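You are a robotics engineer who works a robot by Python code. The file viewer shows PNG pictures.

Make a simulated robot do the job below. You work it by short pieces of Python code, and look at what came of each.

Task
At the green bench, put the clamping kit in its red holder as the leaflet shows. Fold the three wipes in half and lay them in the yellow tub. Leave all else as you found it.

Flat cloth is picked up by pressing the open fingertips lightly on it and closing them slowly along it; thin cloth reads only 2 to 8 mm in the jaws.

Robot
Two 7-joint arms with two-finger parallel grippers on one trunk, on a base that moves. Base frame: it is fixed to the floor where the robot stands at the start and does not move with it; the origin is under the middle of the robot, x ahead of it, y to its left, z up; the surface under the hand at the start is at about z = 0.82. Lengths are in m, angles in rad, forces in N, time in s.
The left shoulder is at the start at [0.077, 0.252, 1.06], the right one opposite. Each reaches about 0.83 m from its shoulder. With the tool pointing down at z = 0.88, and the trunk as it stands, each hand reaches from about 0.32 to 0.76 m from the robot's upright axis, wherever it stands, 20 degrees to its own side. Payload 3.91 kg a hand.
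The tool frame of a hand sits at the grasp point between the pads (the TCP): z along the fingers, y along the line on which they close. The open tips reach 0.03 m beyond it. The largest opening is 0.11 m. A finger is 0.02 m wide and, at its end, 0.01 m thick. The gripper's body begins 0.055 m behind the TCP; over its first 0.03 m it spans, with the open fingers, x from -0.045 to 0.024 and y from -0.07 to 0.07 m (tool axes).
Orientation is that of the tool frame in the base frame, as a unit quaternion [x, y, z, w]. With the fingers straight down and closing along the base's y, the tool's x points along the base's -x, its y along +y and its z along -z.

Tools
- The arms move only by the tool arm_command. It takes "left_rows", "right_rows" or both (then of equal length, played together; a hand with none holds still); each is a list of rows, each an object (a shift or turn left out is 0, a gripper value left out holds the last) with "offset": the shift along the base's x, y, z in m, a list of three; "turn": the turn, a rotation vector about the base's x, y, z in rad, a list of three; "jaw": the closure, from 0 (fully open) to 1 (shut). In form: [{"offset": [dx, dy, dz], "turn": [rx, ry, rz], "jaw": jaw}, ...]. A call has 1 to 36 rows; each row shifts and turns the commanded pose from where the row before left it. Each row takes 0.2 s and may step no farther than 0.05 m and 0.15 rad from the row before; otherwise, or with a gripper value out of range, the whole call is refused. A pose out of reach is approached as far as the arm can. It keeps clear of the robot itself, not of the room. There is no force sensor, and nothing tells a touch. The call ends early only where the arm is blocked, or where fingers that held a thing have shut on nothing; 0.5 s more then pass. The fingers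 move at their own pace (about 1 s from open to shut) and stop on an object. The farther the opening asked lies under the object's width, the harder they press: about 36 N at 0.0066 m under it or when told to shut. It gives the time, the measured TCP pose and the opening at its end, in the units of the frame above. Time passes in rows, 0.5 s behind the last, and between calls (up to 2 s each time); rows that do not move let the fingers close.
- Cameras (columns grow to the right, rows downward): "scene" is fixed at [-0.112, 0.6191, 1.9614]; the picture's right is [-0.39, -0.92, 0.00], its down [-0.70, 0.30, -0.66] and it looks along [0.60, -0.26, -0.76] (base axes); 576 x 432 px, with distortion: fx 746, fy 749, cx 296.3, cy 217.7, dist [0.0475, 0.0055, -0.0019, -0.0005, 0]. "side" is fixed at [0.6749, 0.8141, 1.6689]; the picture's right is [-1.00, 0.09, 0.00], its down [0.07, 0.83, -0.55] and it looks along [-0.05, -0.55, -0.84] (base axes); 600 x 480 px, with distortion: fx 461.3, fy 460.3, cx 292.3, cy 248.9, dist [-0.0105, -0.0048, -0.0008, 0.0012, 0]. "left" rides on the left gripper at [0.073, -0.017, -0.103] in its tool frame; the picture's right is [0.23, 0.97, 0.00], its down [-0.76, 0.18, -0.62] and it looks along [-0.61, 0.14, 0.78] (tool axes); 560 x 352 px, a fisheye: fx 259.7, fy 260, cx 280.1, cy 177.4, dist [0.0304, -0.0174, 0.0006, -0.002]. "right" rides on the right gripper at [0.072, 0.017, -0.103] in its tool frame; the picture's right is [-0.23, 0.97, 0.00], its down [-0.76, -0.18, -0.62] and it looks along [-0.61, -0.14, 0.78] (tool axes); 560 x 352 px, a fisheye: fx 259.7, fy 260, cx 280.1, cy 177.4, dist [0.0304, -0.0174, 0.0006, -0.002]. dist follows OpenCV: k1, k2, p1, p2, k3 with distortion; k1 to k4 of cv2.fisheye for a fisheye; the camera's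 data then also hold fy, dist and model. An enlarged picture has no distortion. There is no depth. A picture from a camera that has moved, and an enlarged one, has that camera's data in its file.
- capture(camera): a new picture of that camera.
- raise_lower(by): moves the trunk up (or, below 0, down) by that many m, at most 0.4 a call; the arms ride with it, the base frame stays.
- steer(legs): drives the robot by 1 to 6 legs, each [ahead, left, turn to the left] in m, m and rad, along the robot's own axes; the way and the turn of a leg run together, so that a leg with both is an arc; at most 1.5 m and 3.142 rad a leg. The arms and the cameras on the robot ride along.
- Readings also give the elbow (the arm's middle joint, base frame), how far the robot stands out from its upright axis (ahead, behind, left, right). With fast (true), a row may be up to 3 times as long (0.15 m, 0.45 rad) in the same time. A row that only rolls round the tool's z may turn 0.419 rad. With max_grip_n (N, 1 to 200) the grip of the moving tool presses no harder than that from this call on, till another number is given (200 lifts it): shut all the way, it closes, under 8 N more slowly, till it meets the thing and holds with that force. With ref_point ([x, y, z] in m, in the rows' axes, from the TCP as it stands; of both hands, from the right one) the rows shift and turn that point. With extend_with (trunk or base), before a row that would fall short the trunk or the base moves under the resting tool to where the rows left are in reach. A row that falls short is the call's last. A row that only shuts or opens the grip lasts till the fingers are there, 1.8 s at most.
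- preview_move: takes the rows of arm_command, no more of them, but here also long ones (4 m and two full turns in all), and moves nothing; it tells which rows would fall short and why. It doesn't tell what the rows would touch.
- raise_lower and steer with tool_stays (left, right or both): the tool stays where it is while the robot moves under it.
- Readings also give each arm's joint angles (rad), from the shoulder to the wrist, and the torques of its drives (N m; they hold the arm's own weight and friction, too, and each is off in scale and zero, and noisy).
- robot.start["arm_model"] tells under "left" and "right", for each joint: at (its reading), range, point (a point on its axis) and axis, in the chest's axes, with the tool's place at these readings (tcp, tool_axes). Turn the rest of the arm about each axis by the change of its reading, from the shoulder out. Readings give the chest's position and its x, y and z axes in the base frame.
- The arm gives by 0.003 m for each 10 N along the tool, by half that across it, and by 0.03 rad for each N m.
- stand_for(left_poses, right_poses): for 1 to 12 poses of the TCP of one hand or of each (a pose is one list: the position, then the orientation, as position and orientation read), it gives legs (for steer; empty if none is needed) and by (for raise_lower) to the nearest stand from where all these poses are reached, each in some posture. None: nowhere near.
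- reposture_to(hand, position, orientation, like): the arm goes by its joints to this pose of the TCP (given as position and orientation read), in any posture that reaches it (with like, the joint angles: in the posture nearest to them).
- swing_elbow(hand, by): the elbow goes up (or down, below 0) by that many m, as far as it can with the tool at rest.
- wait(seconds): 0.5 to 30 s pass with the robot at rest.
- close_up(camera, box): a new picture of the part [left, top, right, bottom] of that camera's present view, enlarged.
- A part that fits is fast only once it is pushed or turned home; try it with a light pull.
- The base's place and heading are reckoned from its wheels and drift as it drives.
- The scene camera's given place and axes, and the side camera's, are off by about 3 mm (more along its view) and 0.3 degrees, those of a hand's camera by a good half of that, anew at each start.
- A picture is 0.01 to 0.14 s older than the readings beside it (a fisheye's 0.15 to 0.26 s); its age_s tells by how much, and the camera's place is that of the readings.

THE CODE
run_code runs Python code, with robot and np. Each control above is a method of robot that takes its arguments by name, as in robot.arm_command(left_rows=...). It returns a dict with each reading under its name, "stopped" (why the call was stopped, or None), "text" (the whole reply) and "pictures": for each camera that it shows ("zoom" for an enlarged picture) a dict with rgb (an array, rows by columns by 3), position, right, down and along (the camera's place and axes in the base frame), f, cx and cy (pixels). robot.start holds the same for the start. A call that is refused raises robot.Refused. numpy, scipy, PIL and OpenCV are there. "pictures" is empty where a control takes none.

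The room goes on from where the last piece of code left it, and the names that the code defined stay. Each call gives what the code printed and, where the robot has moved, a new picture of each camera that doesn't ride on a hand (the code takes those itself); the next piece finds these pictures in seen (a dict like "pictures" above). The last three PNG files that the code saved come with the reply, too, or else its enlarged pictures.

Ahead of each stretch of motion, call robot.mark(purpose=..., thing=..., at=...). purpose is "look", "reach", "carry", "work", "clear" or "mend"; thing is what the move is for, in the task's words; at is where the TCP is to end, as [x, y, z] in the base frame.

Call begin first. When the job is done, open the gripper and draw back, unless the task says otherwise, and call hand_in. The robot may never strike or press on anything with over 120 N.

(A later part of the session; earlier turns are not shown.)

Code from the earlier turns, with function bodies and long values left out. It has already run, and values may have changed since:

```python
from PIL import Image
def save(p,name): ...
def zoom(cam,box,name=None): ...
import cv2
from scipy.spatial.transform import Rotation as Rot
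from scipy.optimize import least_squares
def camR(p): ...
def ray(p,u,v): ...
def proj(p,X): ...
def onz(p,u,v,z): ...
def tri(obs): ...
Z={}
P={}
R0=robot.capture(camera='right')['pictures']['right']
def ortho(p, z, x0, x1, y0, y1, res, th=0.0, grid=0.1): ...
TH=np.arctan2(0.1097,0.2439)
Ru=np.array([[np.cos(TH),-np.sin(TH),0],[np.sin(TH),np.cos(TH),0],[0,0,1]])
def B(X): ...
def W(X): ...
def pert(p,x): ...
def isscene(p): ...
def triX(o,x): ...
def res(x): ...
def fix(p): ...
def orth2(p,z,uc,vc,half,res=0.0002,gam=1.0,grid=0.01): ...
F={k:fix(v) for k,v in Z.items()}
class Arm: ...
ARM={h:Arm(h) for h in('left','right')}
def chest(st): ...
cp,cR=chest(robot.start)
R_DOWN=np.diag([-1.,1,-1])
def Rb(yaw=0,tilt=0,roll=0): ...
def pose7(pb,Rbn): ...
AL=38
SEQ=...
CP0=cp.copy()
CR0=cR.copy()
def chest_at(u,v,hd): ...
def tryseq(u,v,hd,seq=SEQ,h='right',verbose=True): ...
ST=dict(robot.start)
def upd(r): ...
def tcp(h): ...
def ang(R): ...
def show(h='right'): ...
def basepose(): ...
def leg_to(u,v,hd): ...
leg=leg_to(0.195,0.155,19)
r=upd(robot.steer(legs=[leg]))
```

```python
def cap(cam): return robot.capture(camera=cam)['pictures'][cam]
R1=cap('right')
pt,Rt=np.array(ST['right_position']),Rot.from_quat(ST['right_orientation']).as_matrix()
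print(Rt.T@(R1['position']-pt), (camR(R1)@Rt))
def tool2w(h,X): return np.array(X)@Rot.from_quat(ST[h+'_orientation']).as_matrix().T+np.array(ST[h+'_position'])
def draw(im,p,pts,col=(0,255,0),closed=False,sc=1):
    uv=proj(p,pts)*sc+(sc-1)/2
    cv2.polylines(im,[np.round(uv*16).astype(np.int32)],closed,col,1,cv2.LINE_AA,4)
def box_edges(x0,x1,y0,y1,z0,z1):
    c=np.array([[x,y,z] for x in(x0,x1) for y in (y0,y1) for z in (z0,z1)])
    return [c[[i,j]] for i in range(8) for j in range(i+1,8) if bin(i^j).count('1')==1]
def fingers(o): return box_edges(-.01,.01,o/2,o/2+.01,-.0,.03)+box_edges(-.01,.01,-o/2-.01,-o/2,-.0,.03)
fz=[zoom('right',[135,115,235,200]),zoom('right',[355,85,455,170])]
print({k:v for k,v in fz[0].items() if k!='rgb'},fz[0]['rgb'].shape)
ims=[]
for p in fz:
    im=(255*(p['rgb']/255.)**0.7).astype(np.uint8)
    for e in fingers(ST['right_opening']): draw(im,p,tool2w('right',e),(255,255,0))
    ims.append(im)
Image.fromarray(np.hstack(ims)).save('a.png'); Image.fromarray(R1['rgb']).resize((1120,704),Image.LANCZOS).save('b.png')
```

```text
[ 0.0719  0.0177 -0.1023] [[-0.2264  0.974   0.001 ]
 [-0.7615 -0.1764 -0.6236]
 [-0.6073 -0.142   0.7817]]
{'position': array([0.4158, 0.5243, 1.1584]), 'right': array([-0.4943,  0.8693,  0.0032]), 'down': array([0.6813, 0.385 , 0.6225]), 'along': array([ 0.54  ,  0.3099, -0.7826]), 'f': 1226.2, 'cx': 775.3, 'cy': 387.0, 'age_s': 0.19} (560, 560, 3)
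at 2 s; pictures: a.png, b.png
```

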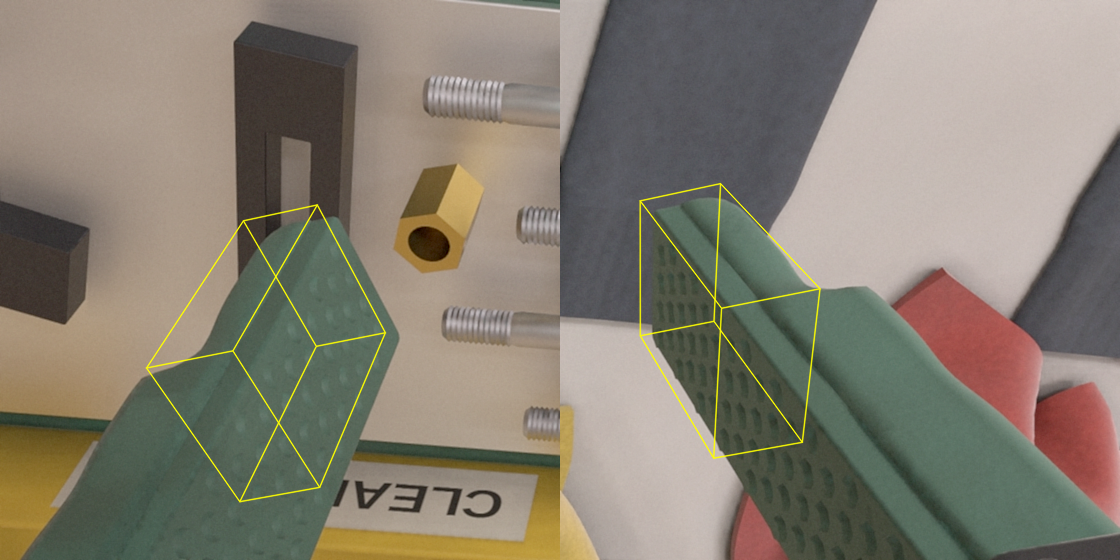

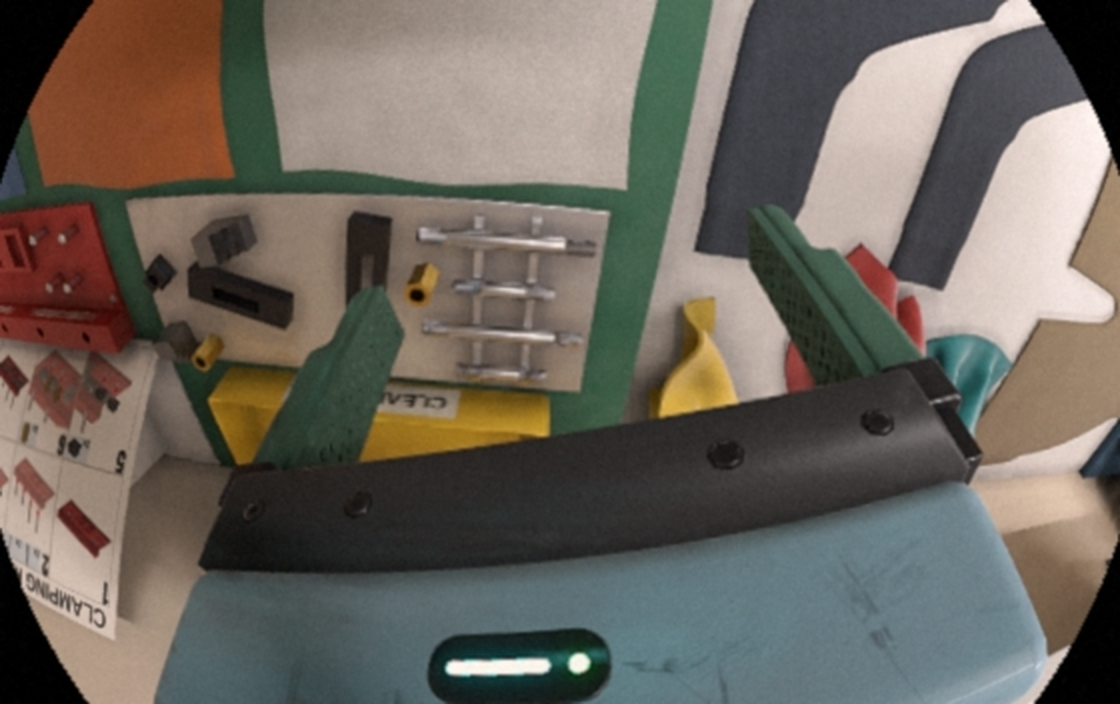

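```python
def view(ps,name,gam=0.75,sc=1):
    ims=[(255*(p['rgb']/255.)**gam).astype(np.uint8) for p in ps]
    im=np.hstack(ims); 
    if sc!=1: im=cv2.resize(im,None,fx=sc,fy=sc,interpolation=cv2.INTER_CUBIC)
    Image.fromarray(im).save(name)
fz2=[zoom('right',[165,135,215,185]),zoom('right',[360,95,410,145])]
print([(p['f'],p['cx'],p['cy']) for p in fz2])
view(fz2,'a.png',0.6)
mz=[zoom('right',[195,90,315,205]),zoom('right',[50,90,160,190])]
view(mz,'b.png')
CAL0=dict(st=dict(ST),fz=fz,fz2=fz2,mz=mz)
```

```text
[(2089.0, 1044.1, 430.2), (2089.0, -639.5, 786.4)]
at 2 s; pictures: a.png, b.png
```

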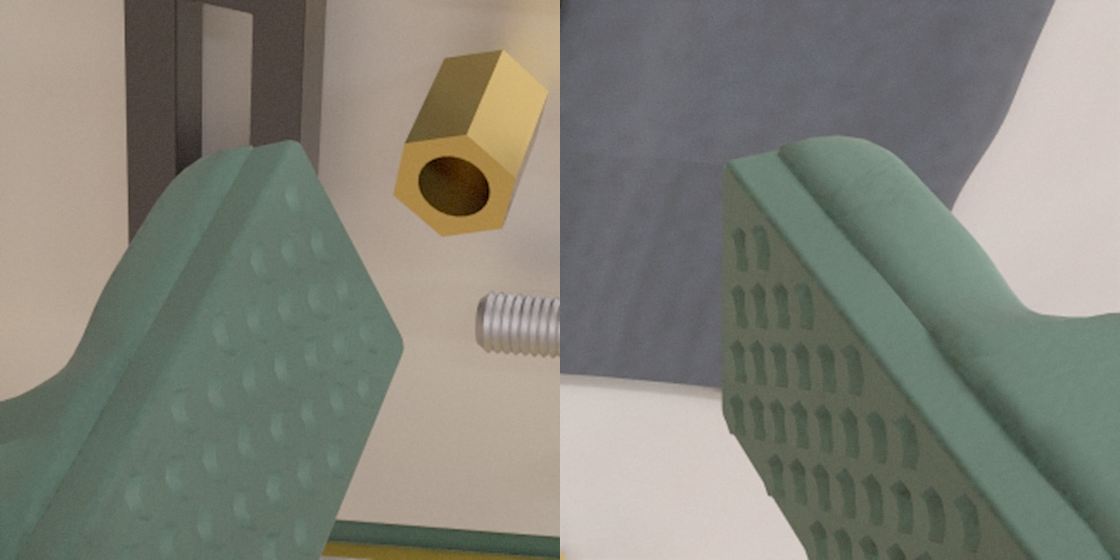

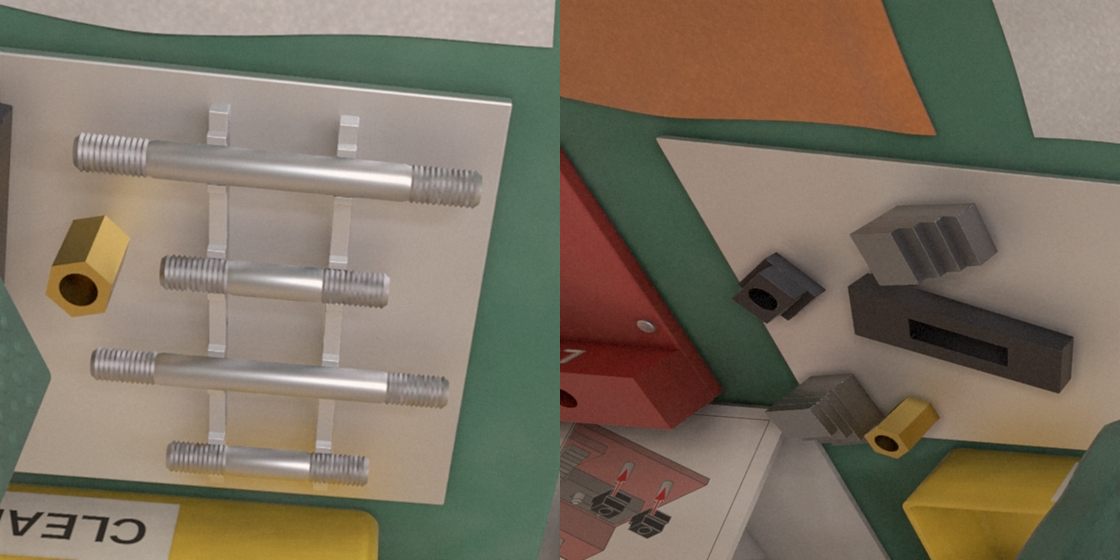

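```python
def nominal(h):
    sg=1 if h=='right' else -1
    rt=np.array([-0.2272*sg,0.9738,0.]); al=np.array([-0.6075,-0.1417*sg,0.7816]); al-=rt*(al@rt)/(rt@rt); rt/=np.linalg.norm(rt); al/=np.linalg.norm(al)
    return np.array([0.0725,0.017*sg,-0.103]),np.array([rt,np.cross(al,rt),al])
EXT={h:nominal(h) for h in('left','right')}
pt,Rt=np.array(robot.start['right_position']),Rot.from_quat(robot.start['right_orientation']).as_matrix(); print(Rt.T@(R0['position']-pt), (camR(R0)@Rt)); print(EXT['right'])
def incam(p,pos,R):
    q=dict(p); q['position']=np.array(pos); q['right'],q['down'],q['along']=R; return q
def toolcam(p,h='right'): return incam(p,*EXT[h])      # picture with its camera in the tool frame
def benchcam(p,pos,R,h='right'): return incam(p,pos+R@EXT[h][0],EXT[h][1]@R.T)
o=0.1099/2
def rs(x):
    w=x[3]; r=[]
    for p,X,uv in [(fz2[0],[w,-o,.03],(296,139)),(fz2[0],[-w,-o,.03],(405,348)),(fz2[1],[w,o,.03],(165,161)),(fz2[1],[-w,o,.03],(162,412))]:
        r+=list(proj(incam(p,nominal('right')[0]+x[:3],nominal('right')[1]),X)[0]-uv)
    return np.array(r)
s=least_squares(rs,[0,0,0,.01],x_scale=.001); print(s.x,s.fun)
EXT['right']=(nominal('right')[0]+s.x[:3],nominal('right')[1])
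PB={k:B(v) for k,v in P.items()}
PB['matNL']=B(tri([(F['si_p4'],*proj(F['si_p4'],W([0.7303,0.3617,0.84]))[0]),(F['sc_p3'],*proj(F['sc_p3'],W([0.7303,0.3617,0.825]))[0])])[0]); 
print('matNL',B(onz(F['si_p4'],*proj(F['si_p4'],W([0.7303,0.3617,0.84]))[0],0.825)))
obs=[(mz[0],(78,290),PB['nutB']),(mz[1],(327,440),PB['nutA']),(mz[1],(203,299),PB['tnA']),(mz[1],(86,326),PB['scr1']),
 (mz[0],(149,158),[0.750,0.2505,0.841]),(mz[0],(412,183),[0.750,0.3305,0.841]),(mz[0],(157,369),[0.830,0.2505,0.841]),(mz[0],(387,388),[0.830,0.3305,0.841]),
 (mz[1],(291,236),[0.7473,0.048,0.8595]),(mz[1],(310,282),[0.7719,0.0514,0.8595])]
def pnp(obs,pos,R,h='right',srot=0.01,spos=0.02,spx=1.5):
    def f(x):
        Rr=Rot.from_rotvec(x[3:]).as_matrix()@R
        return np.r_[np.concatenate([(proj(benchcam(p,pos+x[:3],Rr,h),X)[0]-uv)/spx for p,uv,X in obs]),x[:3]/spos,x[3:]/srot]
    s=least_squares(f,np.zeros(6),x_scale=.003)
    print('pnp d',s.x[:3]*1000,'rot deg',np.degrees(s.x[3:]),'res',np.round(s.fun[:-6]*spx,1))
    return pos+s.x[:3],Rot.from_rotvec(s.x[3:]).as_matrix()@R
pT,RT=pnp(obs,*tcp('right'))
```

```text
[ 0.0725  0.0177 -0.1023] [[-0.2264  0.974  -0.0005]
 [-0.7623 -0.1775 -0.6224]
 [-0.6063 -0.1405  0.7827]]
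(array([ 0.0725,  0.017 , -0.103 ]), array([[-0.2272,  0.9738,  0.    ],
       [-0.7611, -0.1776, -0.6238],
       [-0.6075, -0.1417,  0.7816]]))
[ 0.0008 -0.0011  0.0009  0.0095] [-0.1863 -1.1354 -0.8641 -4.0767 -0.1113  0.9928  1.084   3.7172]
matNL [0.7263 0.3598 0.825 ]
pnp d [-5.1436  7.6868  1.2888] rot deg [-0.6509 -0.6878  0.2293] res [ 0.5 -2.5  0.4  2.2 -1.7 -0.5 -0.3 -0.2 -0.9  0.6 -1.3 -0.   0.7  1.   0.2  0.9 -4.9 -3.   7.9  2.1]
at 2 s; pictures: none, as the robot has not moved
```

```python
pT,RT=pnp(obs[:8],*tcp('right'))
from scipy.spatial.transform import Slerp
CMD={h:[*tcp(h)] for h in('left','right')}; JAW={'left':0.,'right':0.}
def jaw_of(o): return float(np.clip(1-o/0.11,0,1))
def dense(p0,R0,wps,blend=0.04):
    # wps: list of (pos,R) ; polyline with rounded corners, as arrays of pos, Rotation, waypoint parameter
    ps=[np.array(p0,float)]+[np.array(w[0],float) for w in wps]; Rs=[R0]
    for w in wps: Rs.append(Rs[-1] if w[1] is None else w[1])
    n=len(wps); sl=Slerp(np.arange(n+1),Rot.from_matrix(np.array(Rs)))
    def at(t): 
        i=min(int(t),n-1); return ps[i]+(ps[i+1]-ps[i])*(t-i),sl([t])[0]
    L=[max(np.linalg.norm(ps[i+1]-ps[i]),0.3*np.linalg.norm(Rot.from_matrix(Rs[i+1]@Rs[i].T).as_rotvec()),1e-6) for i in range(n)]
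    bl=blend if hasattr(blend,'__len__') else [blend]*(n-1)
    out=[];t0=0
    for i in range(n):
        if i<n-1: fa=min(0.5,bl[i]/L[i]); fb=min(0.5,bl[i]/L[i+1])
        else: fa=fb=0
        for t in np.linspace(t0,i+1-fa,60): out.append((*at(t),t))
        if i<n-1:
            A,Bq,C=at(i+1-fa),at(i+1),at(i+1+fb)
            ra=(A[1]*Bq[1].inv()).as_rotvec(); rc=(C[1]*Bq[1].inv()).as_rotvec()
            for s in np.linspace(0,1,30):
                out.append(((1-s)**2*A[0]+2*s*(1-s)*Bq[0]+s*s*C[0],Rot.from_rotvec((1-s)**2*ra+s*s*rc)*Bq[1],i+1-fa+s*(fa+fb)))
            t0=i+1+fb
    return np.array([o[0] for o in out]),Rot.concatenate([o[1] for o in out]),np.array([o[2] for o in out])
def plan(h,wps,v=0.042,w=0.13,blend=0.04,n=None,ease=True):
    p0,R0=CMD[h]; ps,Rs,ts=dense(p0,R0,wps,blend)
    ds=np.maximum(np.linalg.norm(np.diff(ps,axis=0),axis=1)/v,(Rs[1:]*Rs[:-1].inv()).magnitude()/w)
    S=np.r_[0,np.cumsum(ds+1e-9)]; tot=S[-1]
    def prof(N):
        wt=np.ones(N)
        if ease:
            for k,f in enumerate((0.35,0.7)):
                if k<N: wt[k]=min(wt[k],f); wt[N-1-k]=min(wt[N-1-k],f)
        return wt
    N=1
    while prof(N).sum()<tot: N+=1
    if n: N=max(N,n)
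    wt=prof(N); sk=np.cumsum(wt)/wt.sum()*tot
    P_=np.c_[[np.interp(sk,S,ps[:,i]) for i in range(3)]].T; Rk=Slerp(S,Rs)(np.clip(sk,0,tot)); tk=np.interp(sk,S,ts)
    js=[JAW[h]]
    for wp in wps: js.append(js[-1] if len(wp)<3 or wp[2] is None else wp[2])
    rows=[];pp,Rp=p0,Rot.from_matrix(R0)
    for k in range(N):
        row={'offset':[float(x) for x in W(P_[k]-pp)],'turn':[float(x) for x in W((Rk[k]*Rp.inv()).as_rotvec())]}
        j=float(np.interp(tk[k],np.arange(len(js)),js))
        if max(js)-min(js)>1e-9: row['jaw']=j
        rows.append(row); pp,Rp=P_[k],Rk[k]
    return rows,(pp.copy(),Rp.as_matrix(),js[-1])
def prev(h,wps,**kw):
    rows,_=plan(h,wps,**kw); print(len(rows),'rows:',robot.preview_move(**{h+'_rows':rows[:36]})['text'])
def prevlong(h,poses):
    p,R=CMD[h]; rows=[]
    for q,Rq in poses:
        rows.append({'offset':list(map(float,W(np.array(q)-p))),'turn':list(map(float,W(Rot.from_matrix(Rq@R.T).as_rotvec())))}); p,R=np.array(q),Rq
    print(robot.preview_move(**{h+'_rows':rows})['text'])
def move(h,wps,extra=None,quiet=False,**kw):
    rows,end=plan(h,wps,**kw)
    for i in range(0,len(rows),36):
        r=upd(robot.arm_command(**{h+'_rows':rows[i:i+36]},**(extra or {})))
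        if r.get('stopped') or 'short' in r['text']:
            print(r['text']); CMD[h]=[*tcp(h)]; JAW[h]=end[2]; raise RuntimeError('move ended early')
    CMD[h]=[end[0],end[1]]; JAW[h]=end[2]
    if not quiet: show(h); p,R=tcp(h); print('   vs cmd mm',np.round((p-end[0])*1000,1),'deg',np.round(np.degrees(Rot.from_matrix(R@end[1].T).as_rotvec()),2))
    return r
def mark(purpose,thing,pb): robot.mark(purpose=purpose,thing=thing,at=[float(x) for x in W(pb)])
OFF=pT-tcp('right')[0]; print('true-told',OFF)
RSP=Rb(-90,-AL); 
def stud_tcp(c,R,d=0.0065): return np.array(c)-R[:,2]*(0.03-d)
g=stud_tcp([0.75,0.2905,0.841],RSP); print(g)
prevlong('right',[(g+[0,0,0.05],RSP),(g,RSP),(g+[0,0,0.1],RSP),([0.80,0.05,0.99],Rb(-45,7)),(stud_tcp([0.8586,-0.144,0.94],Rb(0,52)),Rb(0,52)),(stud_tcp([0.8586,-0.144,0.895],Rb(0,52)),Rb(0,52)),(stud_tcp([0.8586,-0.41,0.875],Rb(-20,52)),Rb(-20,52))])
```

```text
pnp d [-5.1442  7.3379  2.3878] rot deg [-0.588  -0.559   0.2894] res [ 1.1 -2.8  0.7  2.  -1.  -0.7  0.1 -0.4 -0.3  0.7 -1.4  0.1  0.9  0.8 -0.   0.8]
true-told [-0.0051  0.0073  0.0024]
[0.75   0.276  0.8595]
every row is in reach
at 2 s; pictures: scene, side
```

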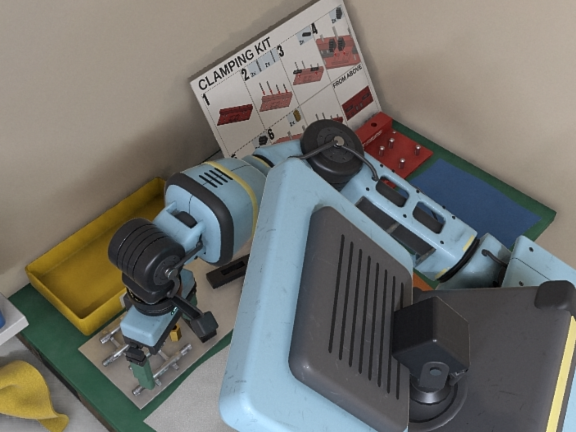

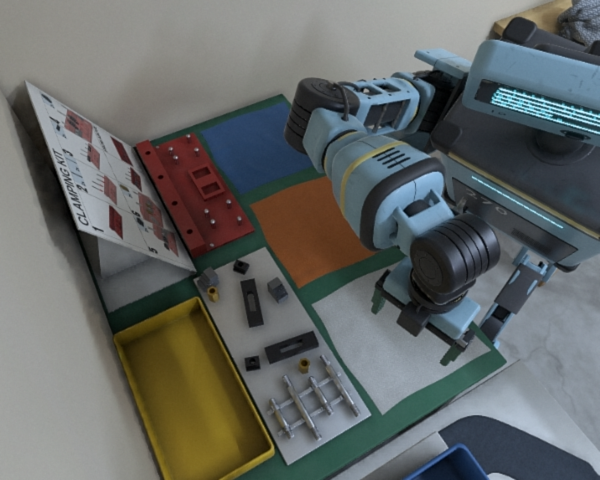

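```python
mark('reach','long stud',g-OFF)
move('right',[(g-OFF+[0,0,0.07],RSP,jaw_of(0.030)),(g-OFF+[0,0,0.035],RSP)])
c=cap('right'); Image.fromarray(c['rgb']).resize((1120,704),Image.LANCZOS).save('a.png')
```

```text
right t=6.5 tcp [0.7553 0.2698 0.8914] yaw/tilt/roll [-90.  -38.   -0.2] open 0.0302 elbow [ 0.67 -0.14  1.09] q [ 2.25  0.66 -1.78  1.74 -1.34  0.77 -0.26]
   vs cmd mm [ 0.2  1.1 -0.7] deg [-0.04  0.18  0.11]
at 7 s; pictures: scene, side, a.png
```

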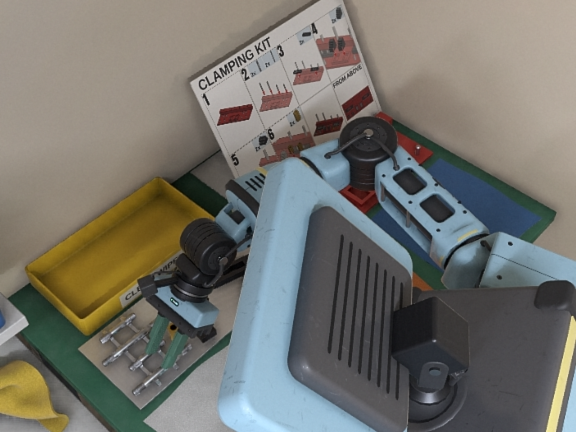

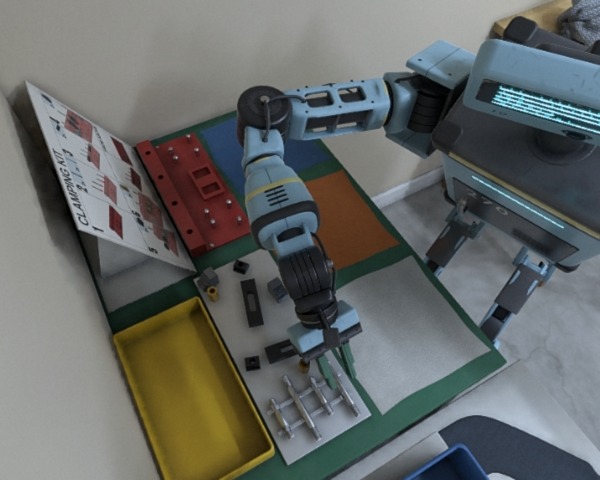

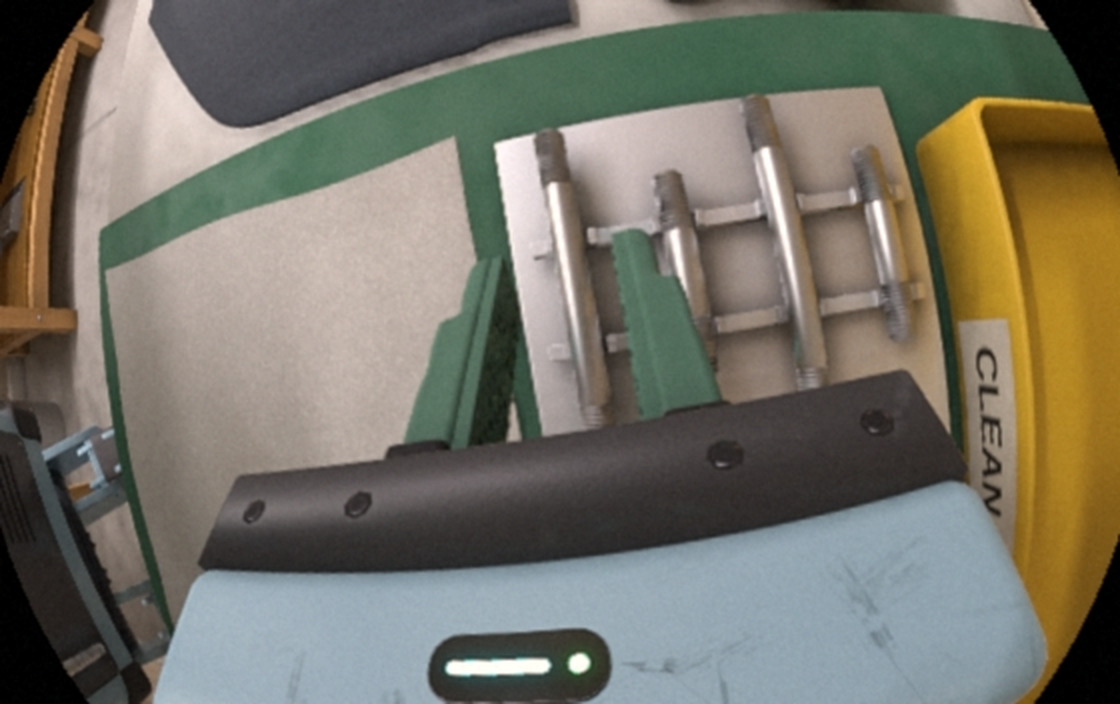

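```python
def cyl(a,b,r,cam,n=24):
    a=np.array(a,float);b=np.array(b,float);d=(b-a)/np.linalg.norm(b-a)
    v=cam-a; v-=d*(v@d); D=np.linalg.norm(v); v/=D; s=np.cross(d,v); k=r/D
    e=[r*(k*v+sg*np.sqrt(1-k*k)*s) for sg in(1,-1)]
    t=np.linspace(0,2*np.pi,n+1)[:,None]; ring=r*(np.cos(t)*v+np.sin(t)*s)
    return [np.array([a+x,b+x]) for x in e]+[a+ring,b+ring]
def circ(c,r,n=24):
    t=np.linspace(0,2*np.pi,n+1); return np.array(c)+np.c_[r*np.cos(t),r*np.sin(t),0*t]
def overlay(p,lines,gam=0.75,sc=2,col=(255,255,0),im=None):
    if im is None:
        im=(255*(p['rgb']/255.)**gam).astype(np.uint8); im=cv2.resize(im,None,fx=sc,fy=sc,interpolation=cv2.INTER_CUBIC)
    for l in lines: draw(im,p,l,col,sc=sc)
    return im
STUD={'L1':(0.750,0.125),'S1':(0.790,0.075),'L2':(0.830,0.125),'S2':(0.870,0.075)}
def studlines(cam,names=STUD):
    L=[]
    for k in names:
        u,l=STUD[k]; L+=cyl([u,0.2905-l/2,0.841],[u,0.2905+l/2,0.841],0.006,cam)
    return L
zs=zoom('right',[230,35,470,225]); p0,Rr=tcp('right')
bc=benchcam(zs,p0+OFF,Rr)
im=overlay(bc,studlines(bc['position']))
im=overlay(toolcam(zs),fingers(ST['right_opening']),im=im,col=(0,255,255))
Image.fromarray(im).save('a.png'); view([zs],'b.png',sc=2)
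```

```text
at 7 s; pictures: a.png, b.png
```

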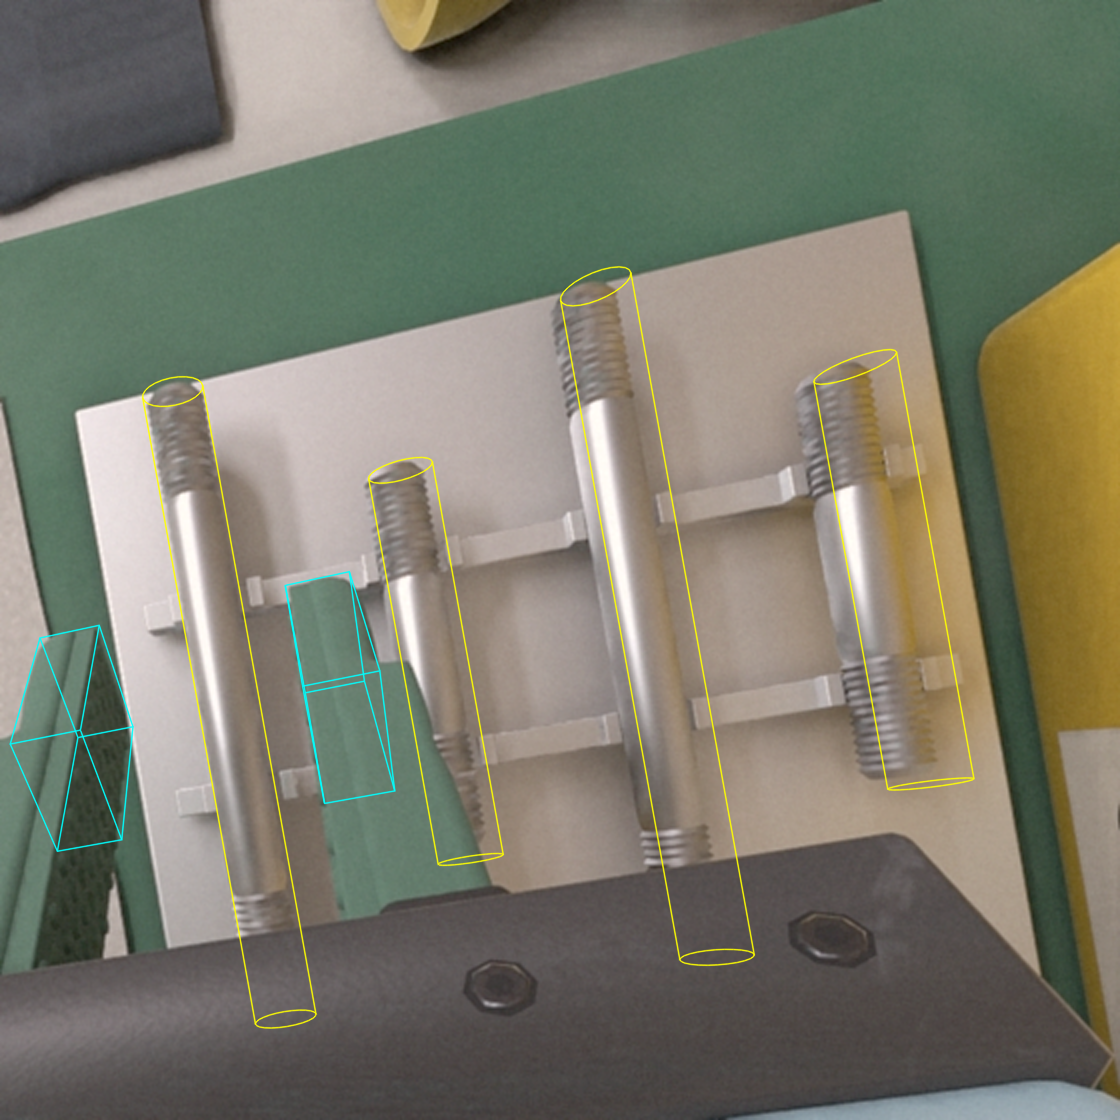

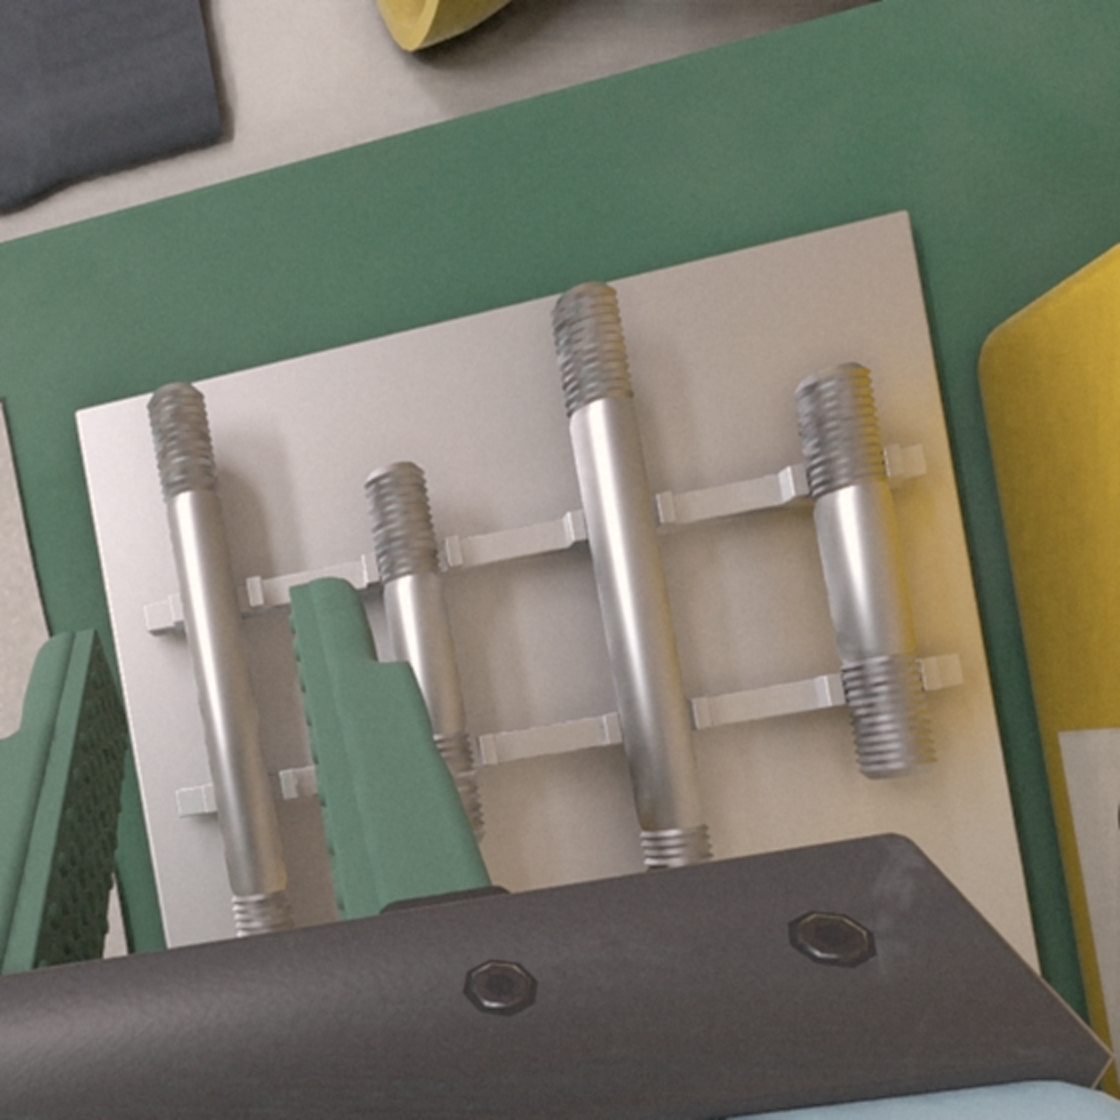

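```python
fz3=zoom('right',[230,100,330,170]); view([fz3],'a.png',0.6,sc=2)
Z['si_m']=zoom('side',[250,370,390,475]); F['si_m']=fix(Z['si_m']); Z['sc_m']=zoom('scene',[70,310,200,420]); F['sc_m']=fix(Z['sc_m'])
save(Z['si_m'],'b.png'); save(Z['sc_m'],'c.png')
```

```text
at 7 s; pictures: a.png, b.png, c.png
```

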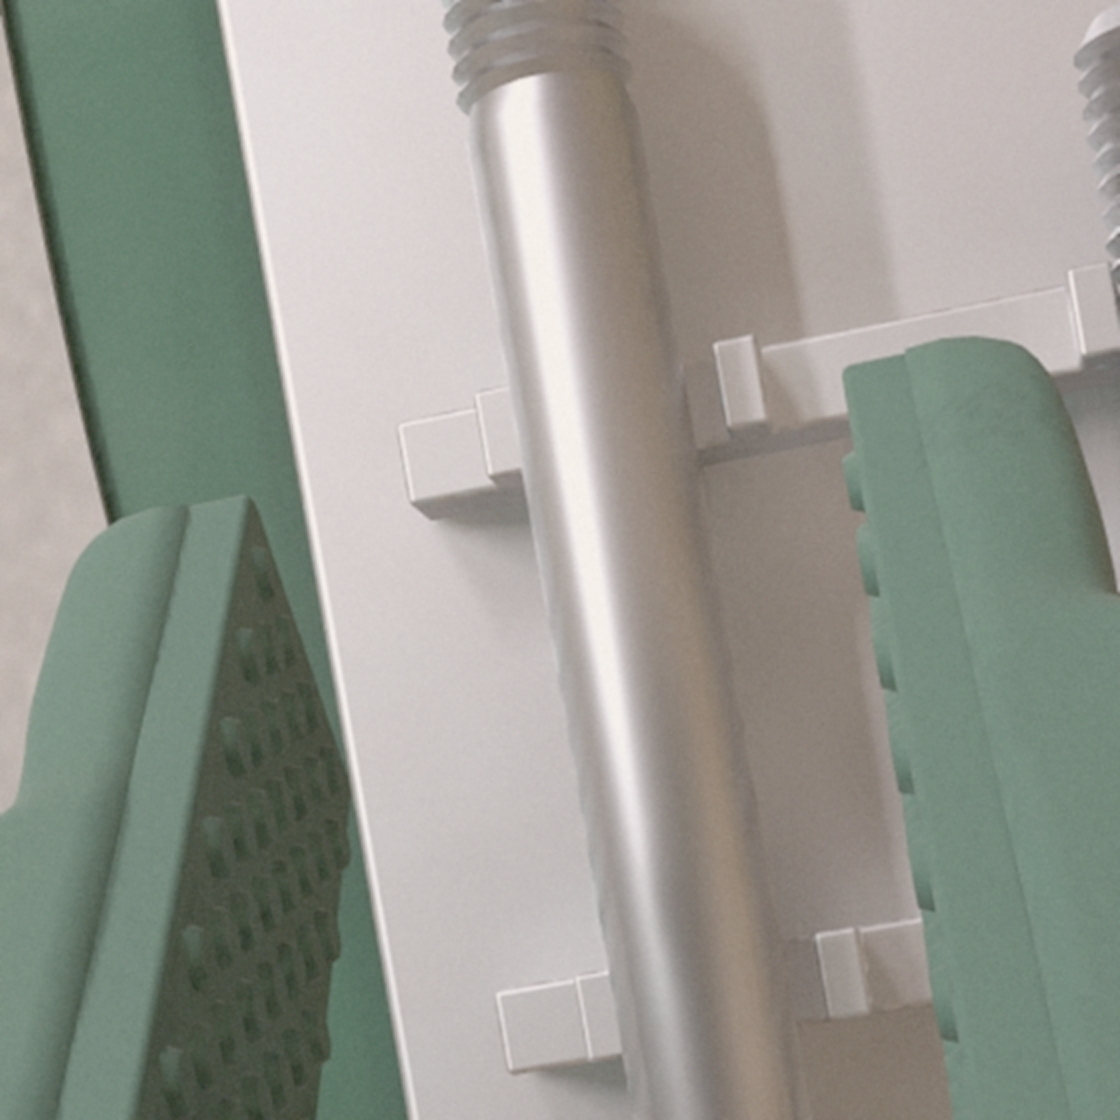

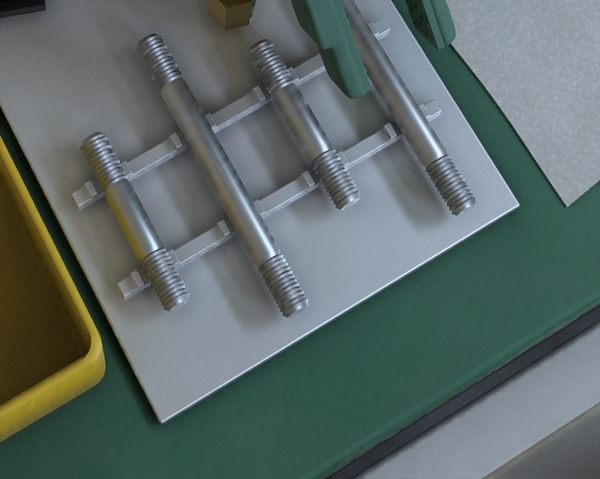

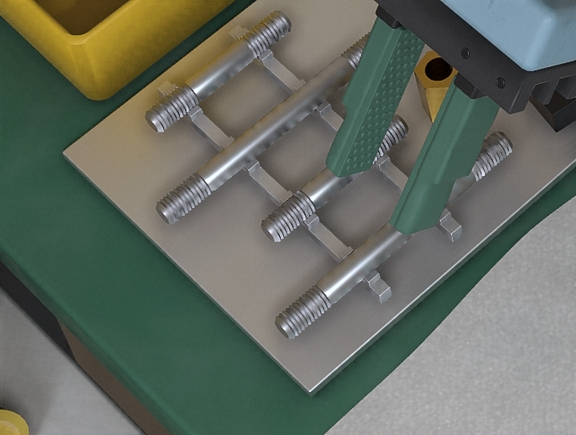

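```python
def h2(x,y): return ((x-.5)/2,(y-.5)/2)
for n,o_ in dict(matNL=[(F['si_m'],519.5,204),(F['sc_m'],310,391)],matFL=[(F['si_m'],161,422),(F['sc_m'],63,153)]).items():
    X,e=tri(o_); PB[n]=B(X); print(n,PB[n],e)
o1=0.1099/2;o2=0.0302/2
def rs(x):
    w=x[3]; dl=x[4]; r=[]; Rc=nominal('right')[1]@Rot.from_rotvec(x[5:8]).as_matrix().T
    for p,X,uv in [(fz2[0],[w,-o1-dl,.03],(296,138)),(fz2[0],[-w,-o1-dl,.03],(405,348)),(fz2[1],[w,o1+dl,.03],(165,161)),(fz2[1],[-w,o1+dl,.03],(162,412)),
                   (fz3,[w,-o2-dl,.03],h2(248,494)),(fz3,[w,o2+dl,.03],h2(842,367)),(fz3,[-w,-o2-dl,.03],h2(351,778))]:
        r+=list((proj(incam(p,nominal('right')[0]+x[:3],Rc),X)[0]-uv)/1.5)
    return np.r_[r,x[:3]/0.002,x[5:8]/0.003]
s=least_squares(rs,[0,0,0,.01,0,0,0,0],x_scale=.001); print(s.x*1000,np.round(s.fun*1.5,1))
EXT['right']=(nominal('right')[0]+s.x[:3],nominal('right')[1]@Rot.from_rotvec(s.x[5:8]).as_matrix().T)
obs=[(zs,h2(76,411),PB['matNL']),(zs,h2(907,211),PB['matFL']),
(zs,h2(191,497),[.750,.3305,.841]),(zs,h2(260,897),[.750,.2505,.841]),(zs,h2(412,580),[.790,.3055,.841]),(zs,h2(602,407),[.830,.3305,.841]),(zs,h2(674,830),[.830,.2505,.841]),(zs,h2(850,490),[.870,.3055,.841]),(zs,h2(880,659),[.870,.2755,.841])]
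pT,RT=pnp(obs,*tcp('right')); print(pT,ang(RT))
```

```text
matNL [0.7264 0.3602 0.8264] [0.13, 0.13]
matFL [0.8956 0.36   0.8248] [0.03, 0.03]
[ 1.8009 -0.8679 -1.0493  9.6211  0.7827 -0.9357 -0.0462  1.9651] [-0.1  1.3 -0.9 -4.  -1.  -1.   0.8  0.5  1.7 -0.1  0.1 -0.5 -0.   5.4  1.4 -0.7 -0.8 -0.5 -0.   1. ]
pnp d [-3.8687  5.9623  5.3314] rot deg [-0.5368  0.2384  0.5494] res [-1.5 -0.2 -1.4  0.9 -0.6  1.9 -1.2 -2.6 -0.3  1.4  0.7  0.6  0.1 -1.6  2.6  1.4  1.2 -1.7]
[0.7515 0.2758 0.8967] [-89.7 -37.4  -0.5]
at 7 s; pictures: none, as the robot has not moved
```

```python
def bfix(p):
    q=fix(p); return incam(q,B(q['position']),camR(q)@Ru)
def fing_b(pos,R,o): return [e@R.T+pos for e in fingers(o)]
a_=zoom('side',[300,340,380,410]); b_=zoom('scene',[125,315,205,390])
ia=overlay(bfix(a_),fing_b(pT,RT,0.0302),sc=1); ib=overlay(bfix(b_),fing_b(pT,RT,0.0302),sc=1)
Image.fromarray(np.hstack([ia[:432],ib[:432]])).save('a.png')
```

```text
at 7 s; pictures: a.png
```

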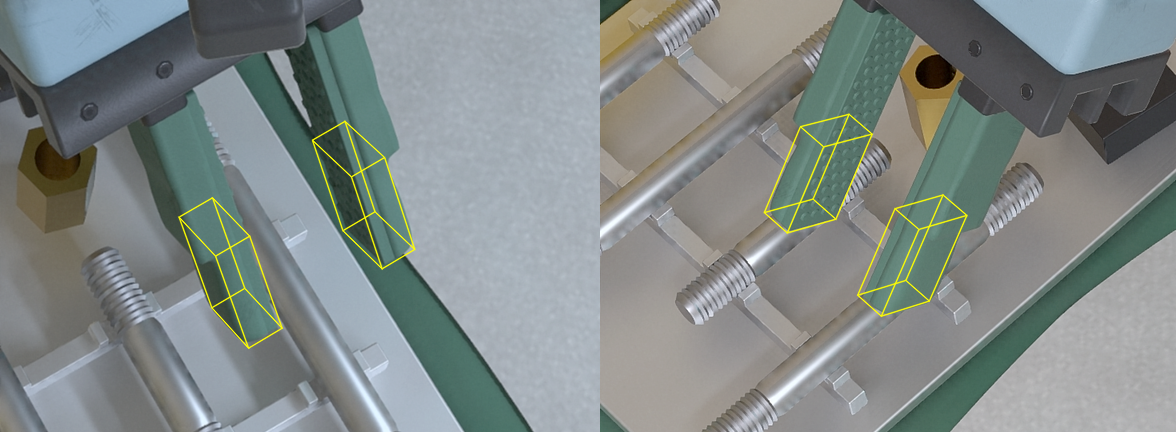

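```python
def grip(h,j,**kw):
    r=upd(robot.arm_command(**{h+'_rows':[{'jaw':j}]},**kw)); JAW[h]=j; show(h); return r
def goal_from_true(h,pT,RT,pG,RG):
    # commanded pose that brings the true pose (pT,RT) to (pG,RG)
    return CMD[h][0]+(np.array(pG)-pT),RG@RT.T@CMD[h][1]
OFF=pT-CMD['right'][0]; ROFF=RT@CMD['right'][1].T; print(OFF,np.degrees(Rot.from_matrix(ROFF).as_rotvec()))
OFF_STUD,ROFF_STUD=OFF.copy(),ROFF.copy()
gp,gR=goal_from_true('right',pT,RT,g,RSP)
mark('reach','long stud',gp)
move('right',[(gp,gR)],v=0.02)
grip('right',1.0)
zs=zoom('right',[200,10,460,225]); bc=benchcam(zs,g,RSP)
Image.fromarray(overlay(bc,studlines(bc['position']))).save('a.png')
```

```text
[-0.0037  0.0071  0.0046] [-0.579   0.4236  0.6626]
right t=8.0 tcp [0.7537 0.2698 0.8548] yaw/tilt/roll [-90.2 -38.2   0.3] open 0.0302 elbow [ 0.67 -0.14  1.07] q [ 2.21  0.65 -1.84  1.74 -1.4   0.69 -0.24]
   vs cmd mm [ 0.   0.8 -0.1] deg [-0.4  0.2  0.3]
right t=8.8 tcp [0.7539 0.2686 0.8547] yaw/tilt/roll [-90.5 -38.7   0.1] open 0.0107 elbow [ 0.67 -0.14  1.07] q [ 2.21  0.66 -1.84  1.75 -1.4   0.68 -0.24]
at 9 s; pictures: scene, side, a.png
```

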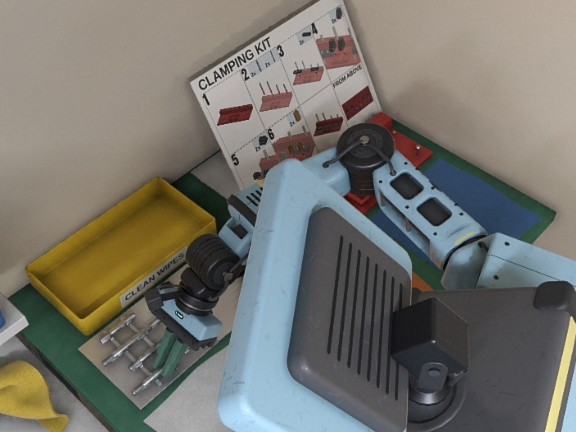

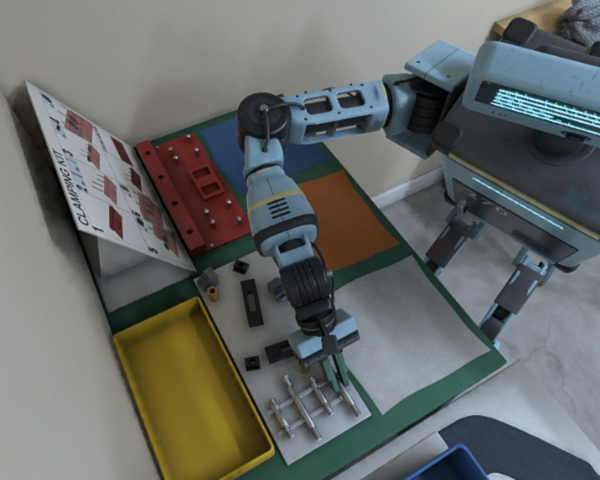

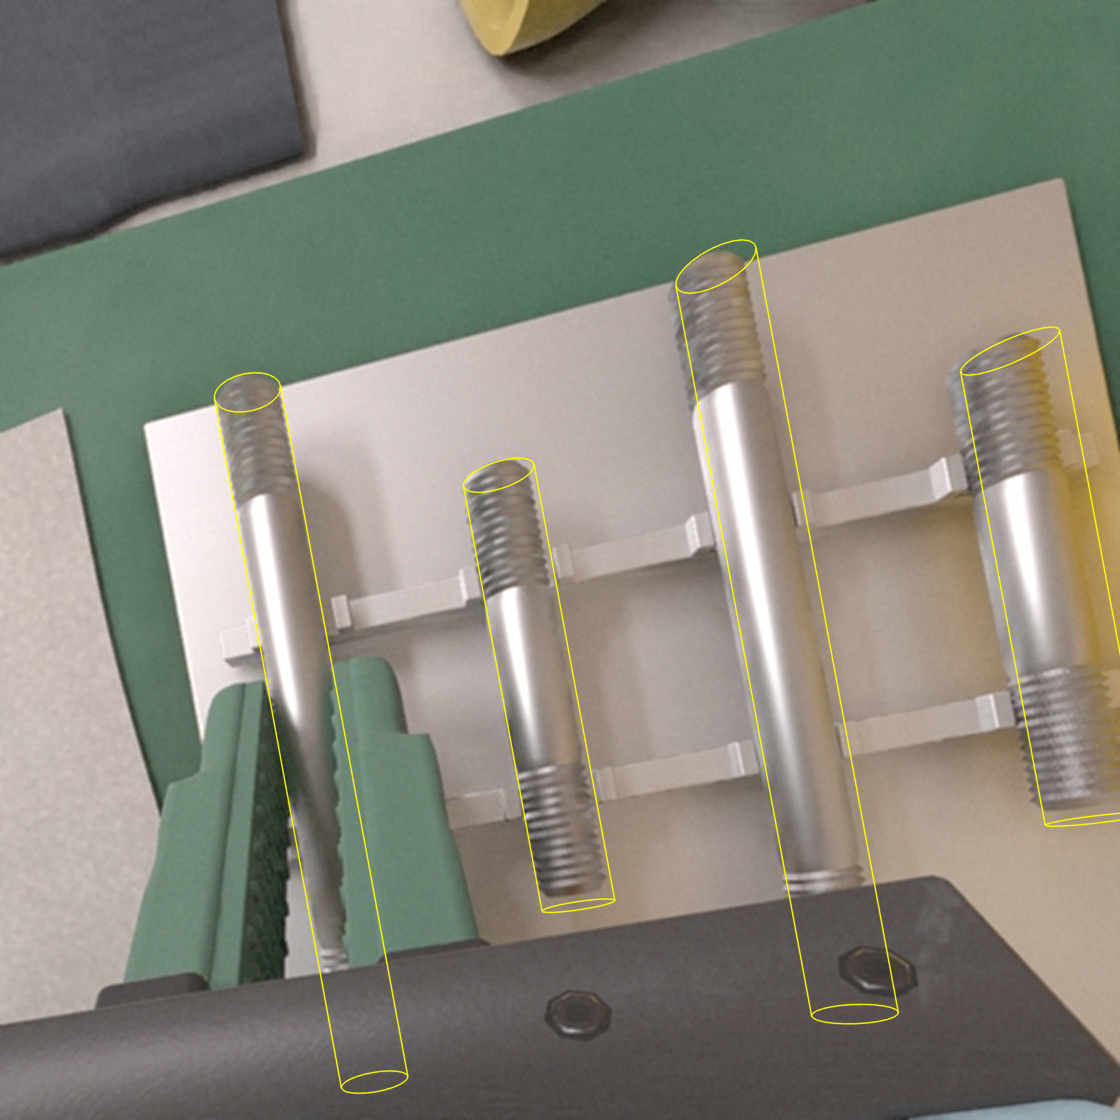

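```python
obs=[(zs,h2(144,426),PB['matNL']),(zs,h2(1062,179),PB['matFL']),
(zs,h2(522,591),[.790,.3055,.841]),(zs,h2(553,768),[.790,.2755,.841]),(zs,h2(731,394),[.830,.3305,.841]),(zs,h2(823,872),[.830,.2505,.841]),(zs,h2(1018,481),[.870,.3055,.841]),(zs,h2(1058,671),[.870,.2755,.841])]
pT,RT=pnp(obs,g,RSP); print(pT,ang(RT))
HOLD=dict(c=RT.T@(np.array([pT[0],0.2905,0.841])-pT),s=RT.T@np.array([0,1.,0]),l=0.125); HOLD['c'][1]=0; HOLD['s'][1]=0; print(HOLD)
VC=-0.2786
HOLE=[np.array([0.8586,VC+dv,0.857]) for dv in(0.135,0.045,-0.045,-0.135)]
def stud_pose(hole,yaw,gap,H):
    R=Rb(yaw,90-AL); s=R@H['s']; ax=np.cross(s,[0,0,-1.]); R=Rot.from_rotvec(ax).as_matrix()@R
    tip=H['c']+H['s']*H['l']/2
    return hole+[0,0,gap]-R@tip,R
pG,RG=stud_pose(HOLE[0],-15,0.015,HOLD); print(pG,ang(RG))
wps=[(CMD['right'][0]+[0,0,0.07],None),(np.array([0.78,0.08,0.99]),Rb(-52,7)),(pG-OFF+[-0.01,0.0,0.025],RG),(pG-OFF,RG)]
prev('right',wps)
mark('carry','long stud',pG-OFF)
move('right',wps)
c=cap('right'); Image.fromarray(c['rgb']).resize((1120,704),Image.LANCZOS).save('a.png')
```

```text
pnp d [-0.1032 -1.5547  2.1223] rot deg [-0.1235  0.119  -0.208 ] res [-0.3 -1.2 -1.1  0.5 -1.6  3.2 -1.1 -0.6  1.   0.9 -0.6 -2.7  2.9  1.4  0.4 -1.5]
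[0.7499 0.2745 0.8616] [-90.3 -37.9  -0.2]
{'c': array([-0.    ,  0.    ,  0.0261]), 's': array([0.7893, 0.    , 0.614 ]), 'l': 0.125}
[ 0.8387 -0.1383  0.9505] [-15.   52.1   0. ]
20 rows: every row is in reach
right t=13.3 tcp [ 0.8422 -0.1451  0.9456] yaw/tilt/roll [-14.9  52.1  -0.5] open 0.0107 elbow [ 0.51 -0.35  1.07] q [ 2.52  1.48 -1.97  2.18 -2.45  1.33 -1.72]
   vs cmd mm [-0.1  0.2 -0.3] deg [-0.26  0.11 -0.29]
at 13 s; pictures: scene, side, a.png
```

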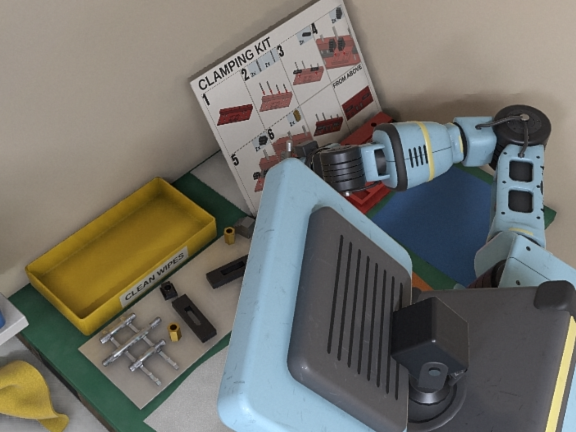

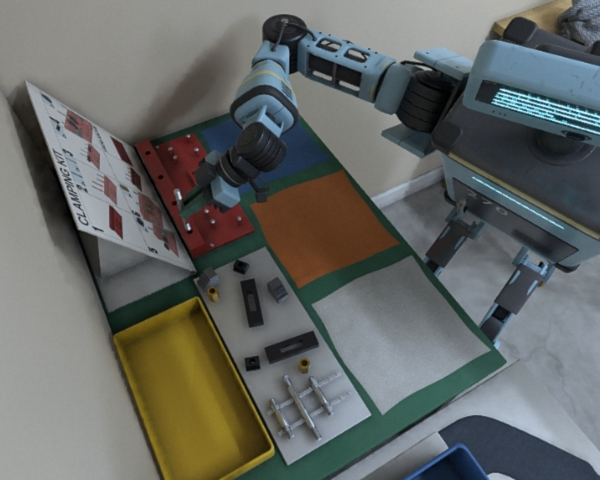

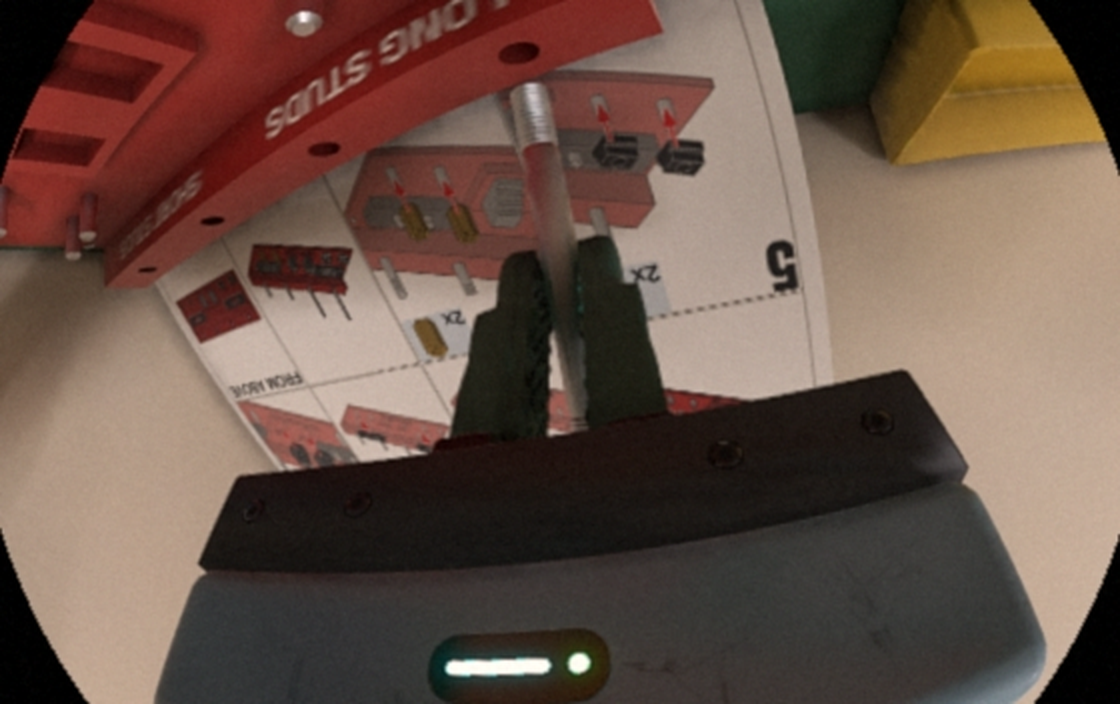

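```python
PIN={'L1':(0.8035,VC+.129),'L2':(0.8035,VC+.095),'R1':(0.8035,VC-.095),'R2':(0.8035,VC-.129),'T1':(0.7486,VC+.150),'T2':(0.7486,VC+.095),'N1':(0.7486,VC-.095),'N2':(0.7486,VC-.150)}
PIN={k:np.array([*v,0.853]) for k,v in PIN.items()}
PK=[np.array([0.7654,VC+.028,0.8393]),np.array([0.7654,VC-.028,0.8393])]
def rect(c,a,b,yaw=0):
    Rz=Rot.from_euler('z',yaw,degrees=True).as_matrix()
    return np.array(c)+np.array([[a,b,0],[-a,b,0],[-a,-b,0],[a,-b,0],[a,b,0]])/2@Rz.T
def holderlines():
    L=[circ(h,0.0067) for h in HOLE]+[circ(p,0.003) for p in PIN.values()]+[circ(p-[0,0,.002],0.005) for p in PIN.values()]
    L+=[rect(p,0.040,0.0264) for p in PK]+[rect([0.8586,VC,0.857],0.034,0.36)]
    return L
def heldstud(pos,R,H,cam): return cyl(pos+R@(H['c']-H['s']*H['l']/2),pos+R@(H['c']+H['s']*H['l']/2),0.006,cam)
za=zoom('right',[130,0,340,110]); zb=zoom('right',[225,5,305,85]); zc=zoom('side',[150,180,225,240])
view([za],'a.png',sc=2); view([zb],'b.png',sc=2); view([zc],'c.png',sc=2)
```

```text
at 13 s; pictures: a.png, b.png, c.png
```

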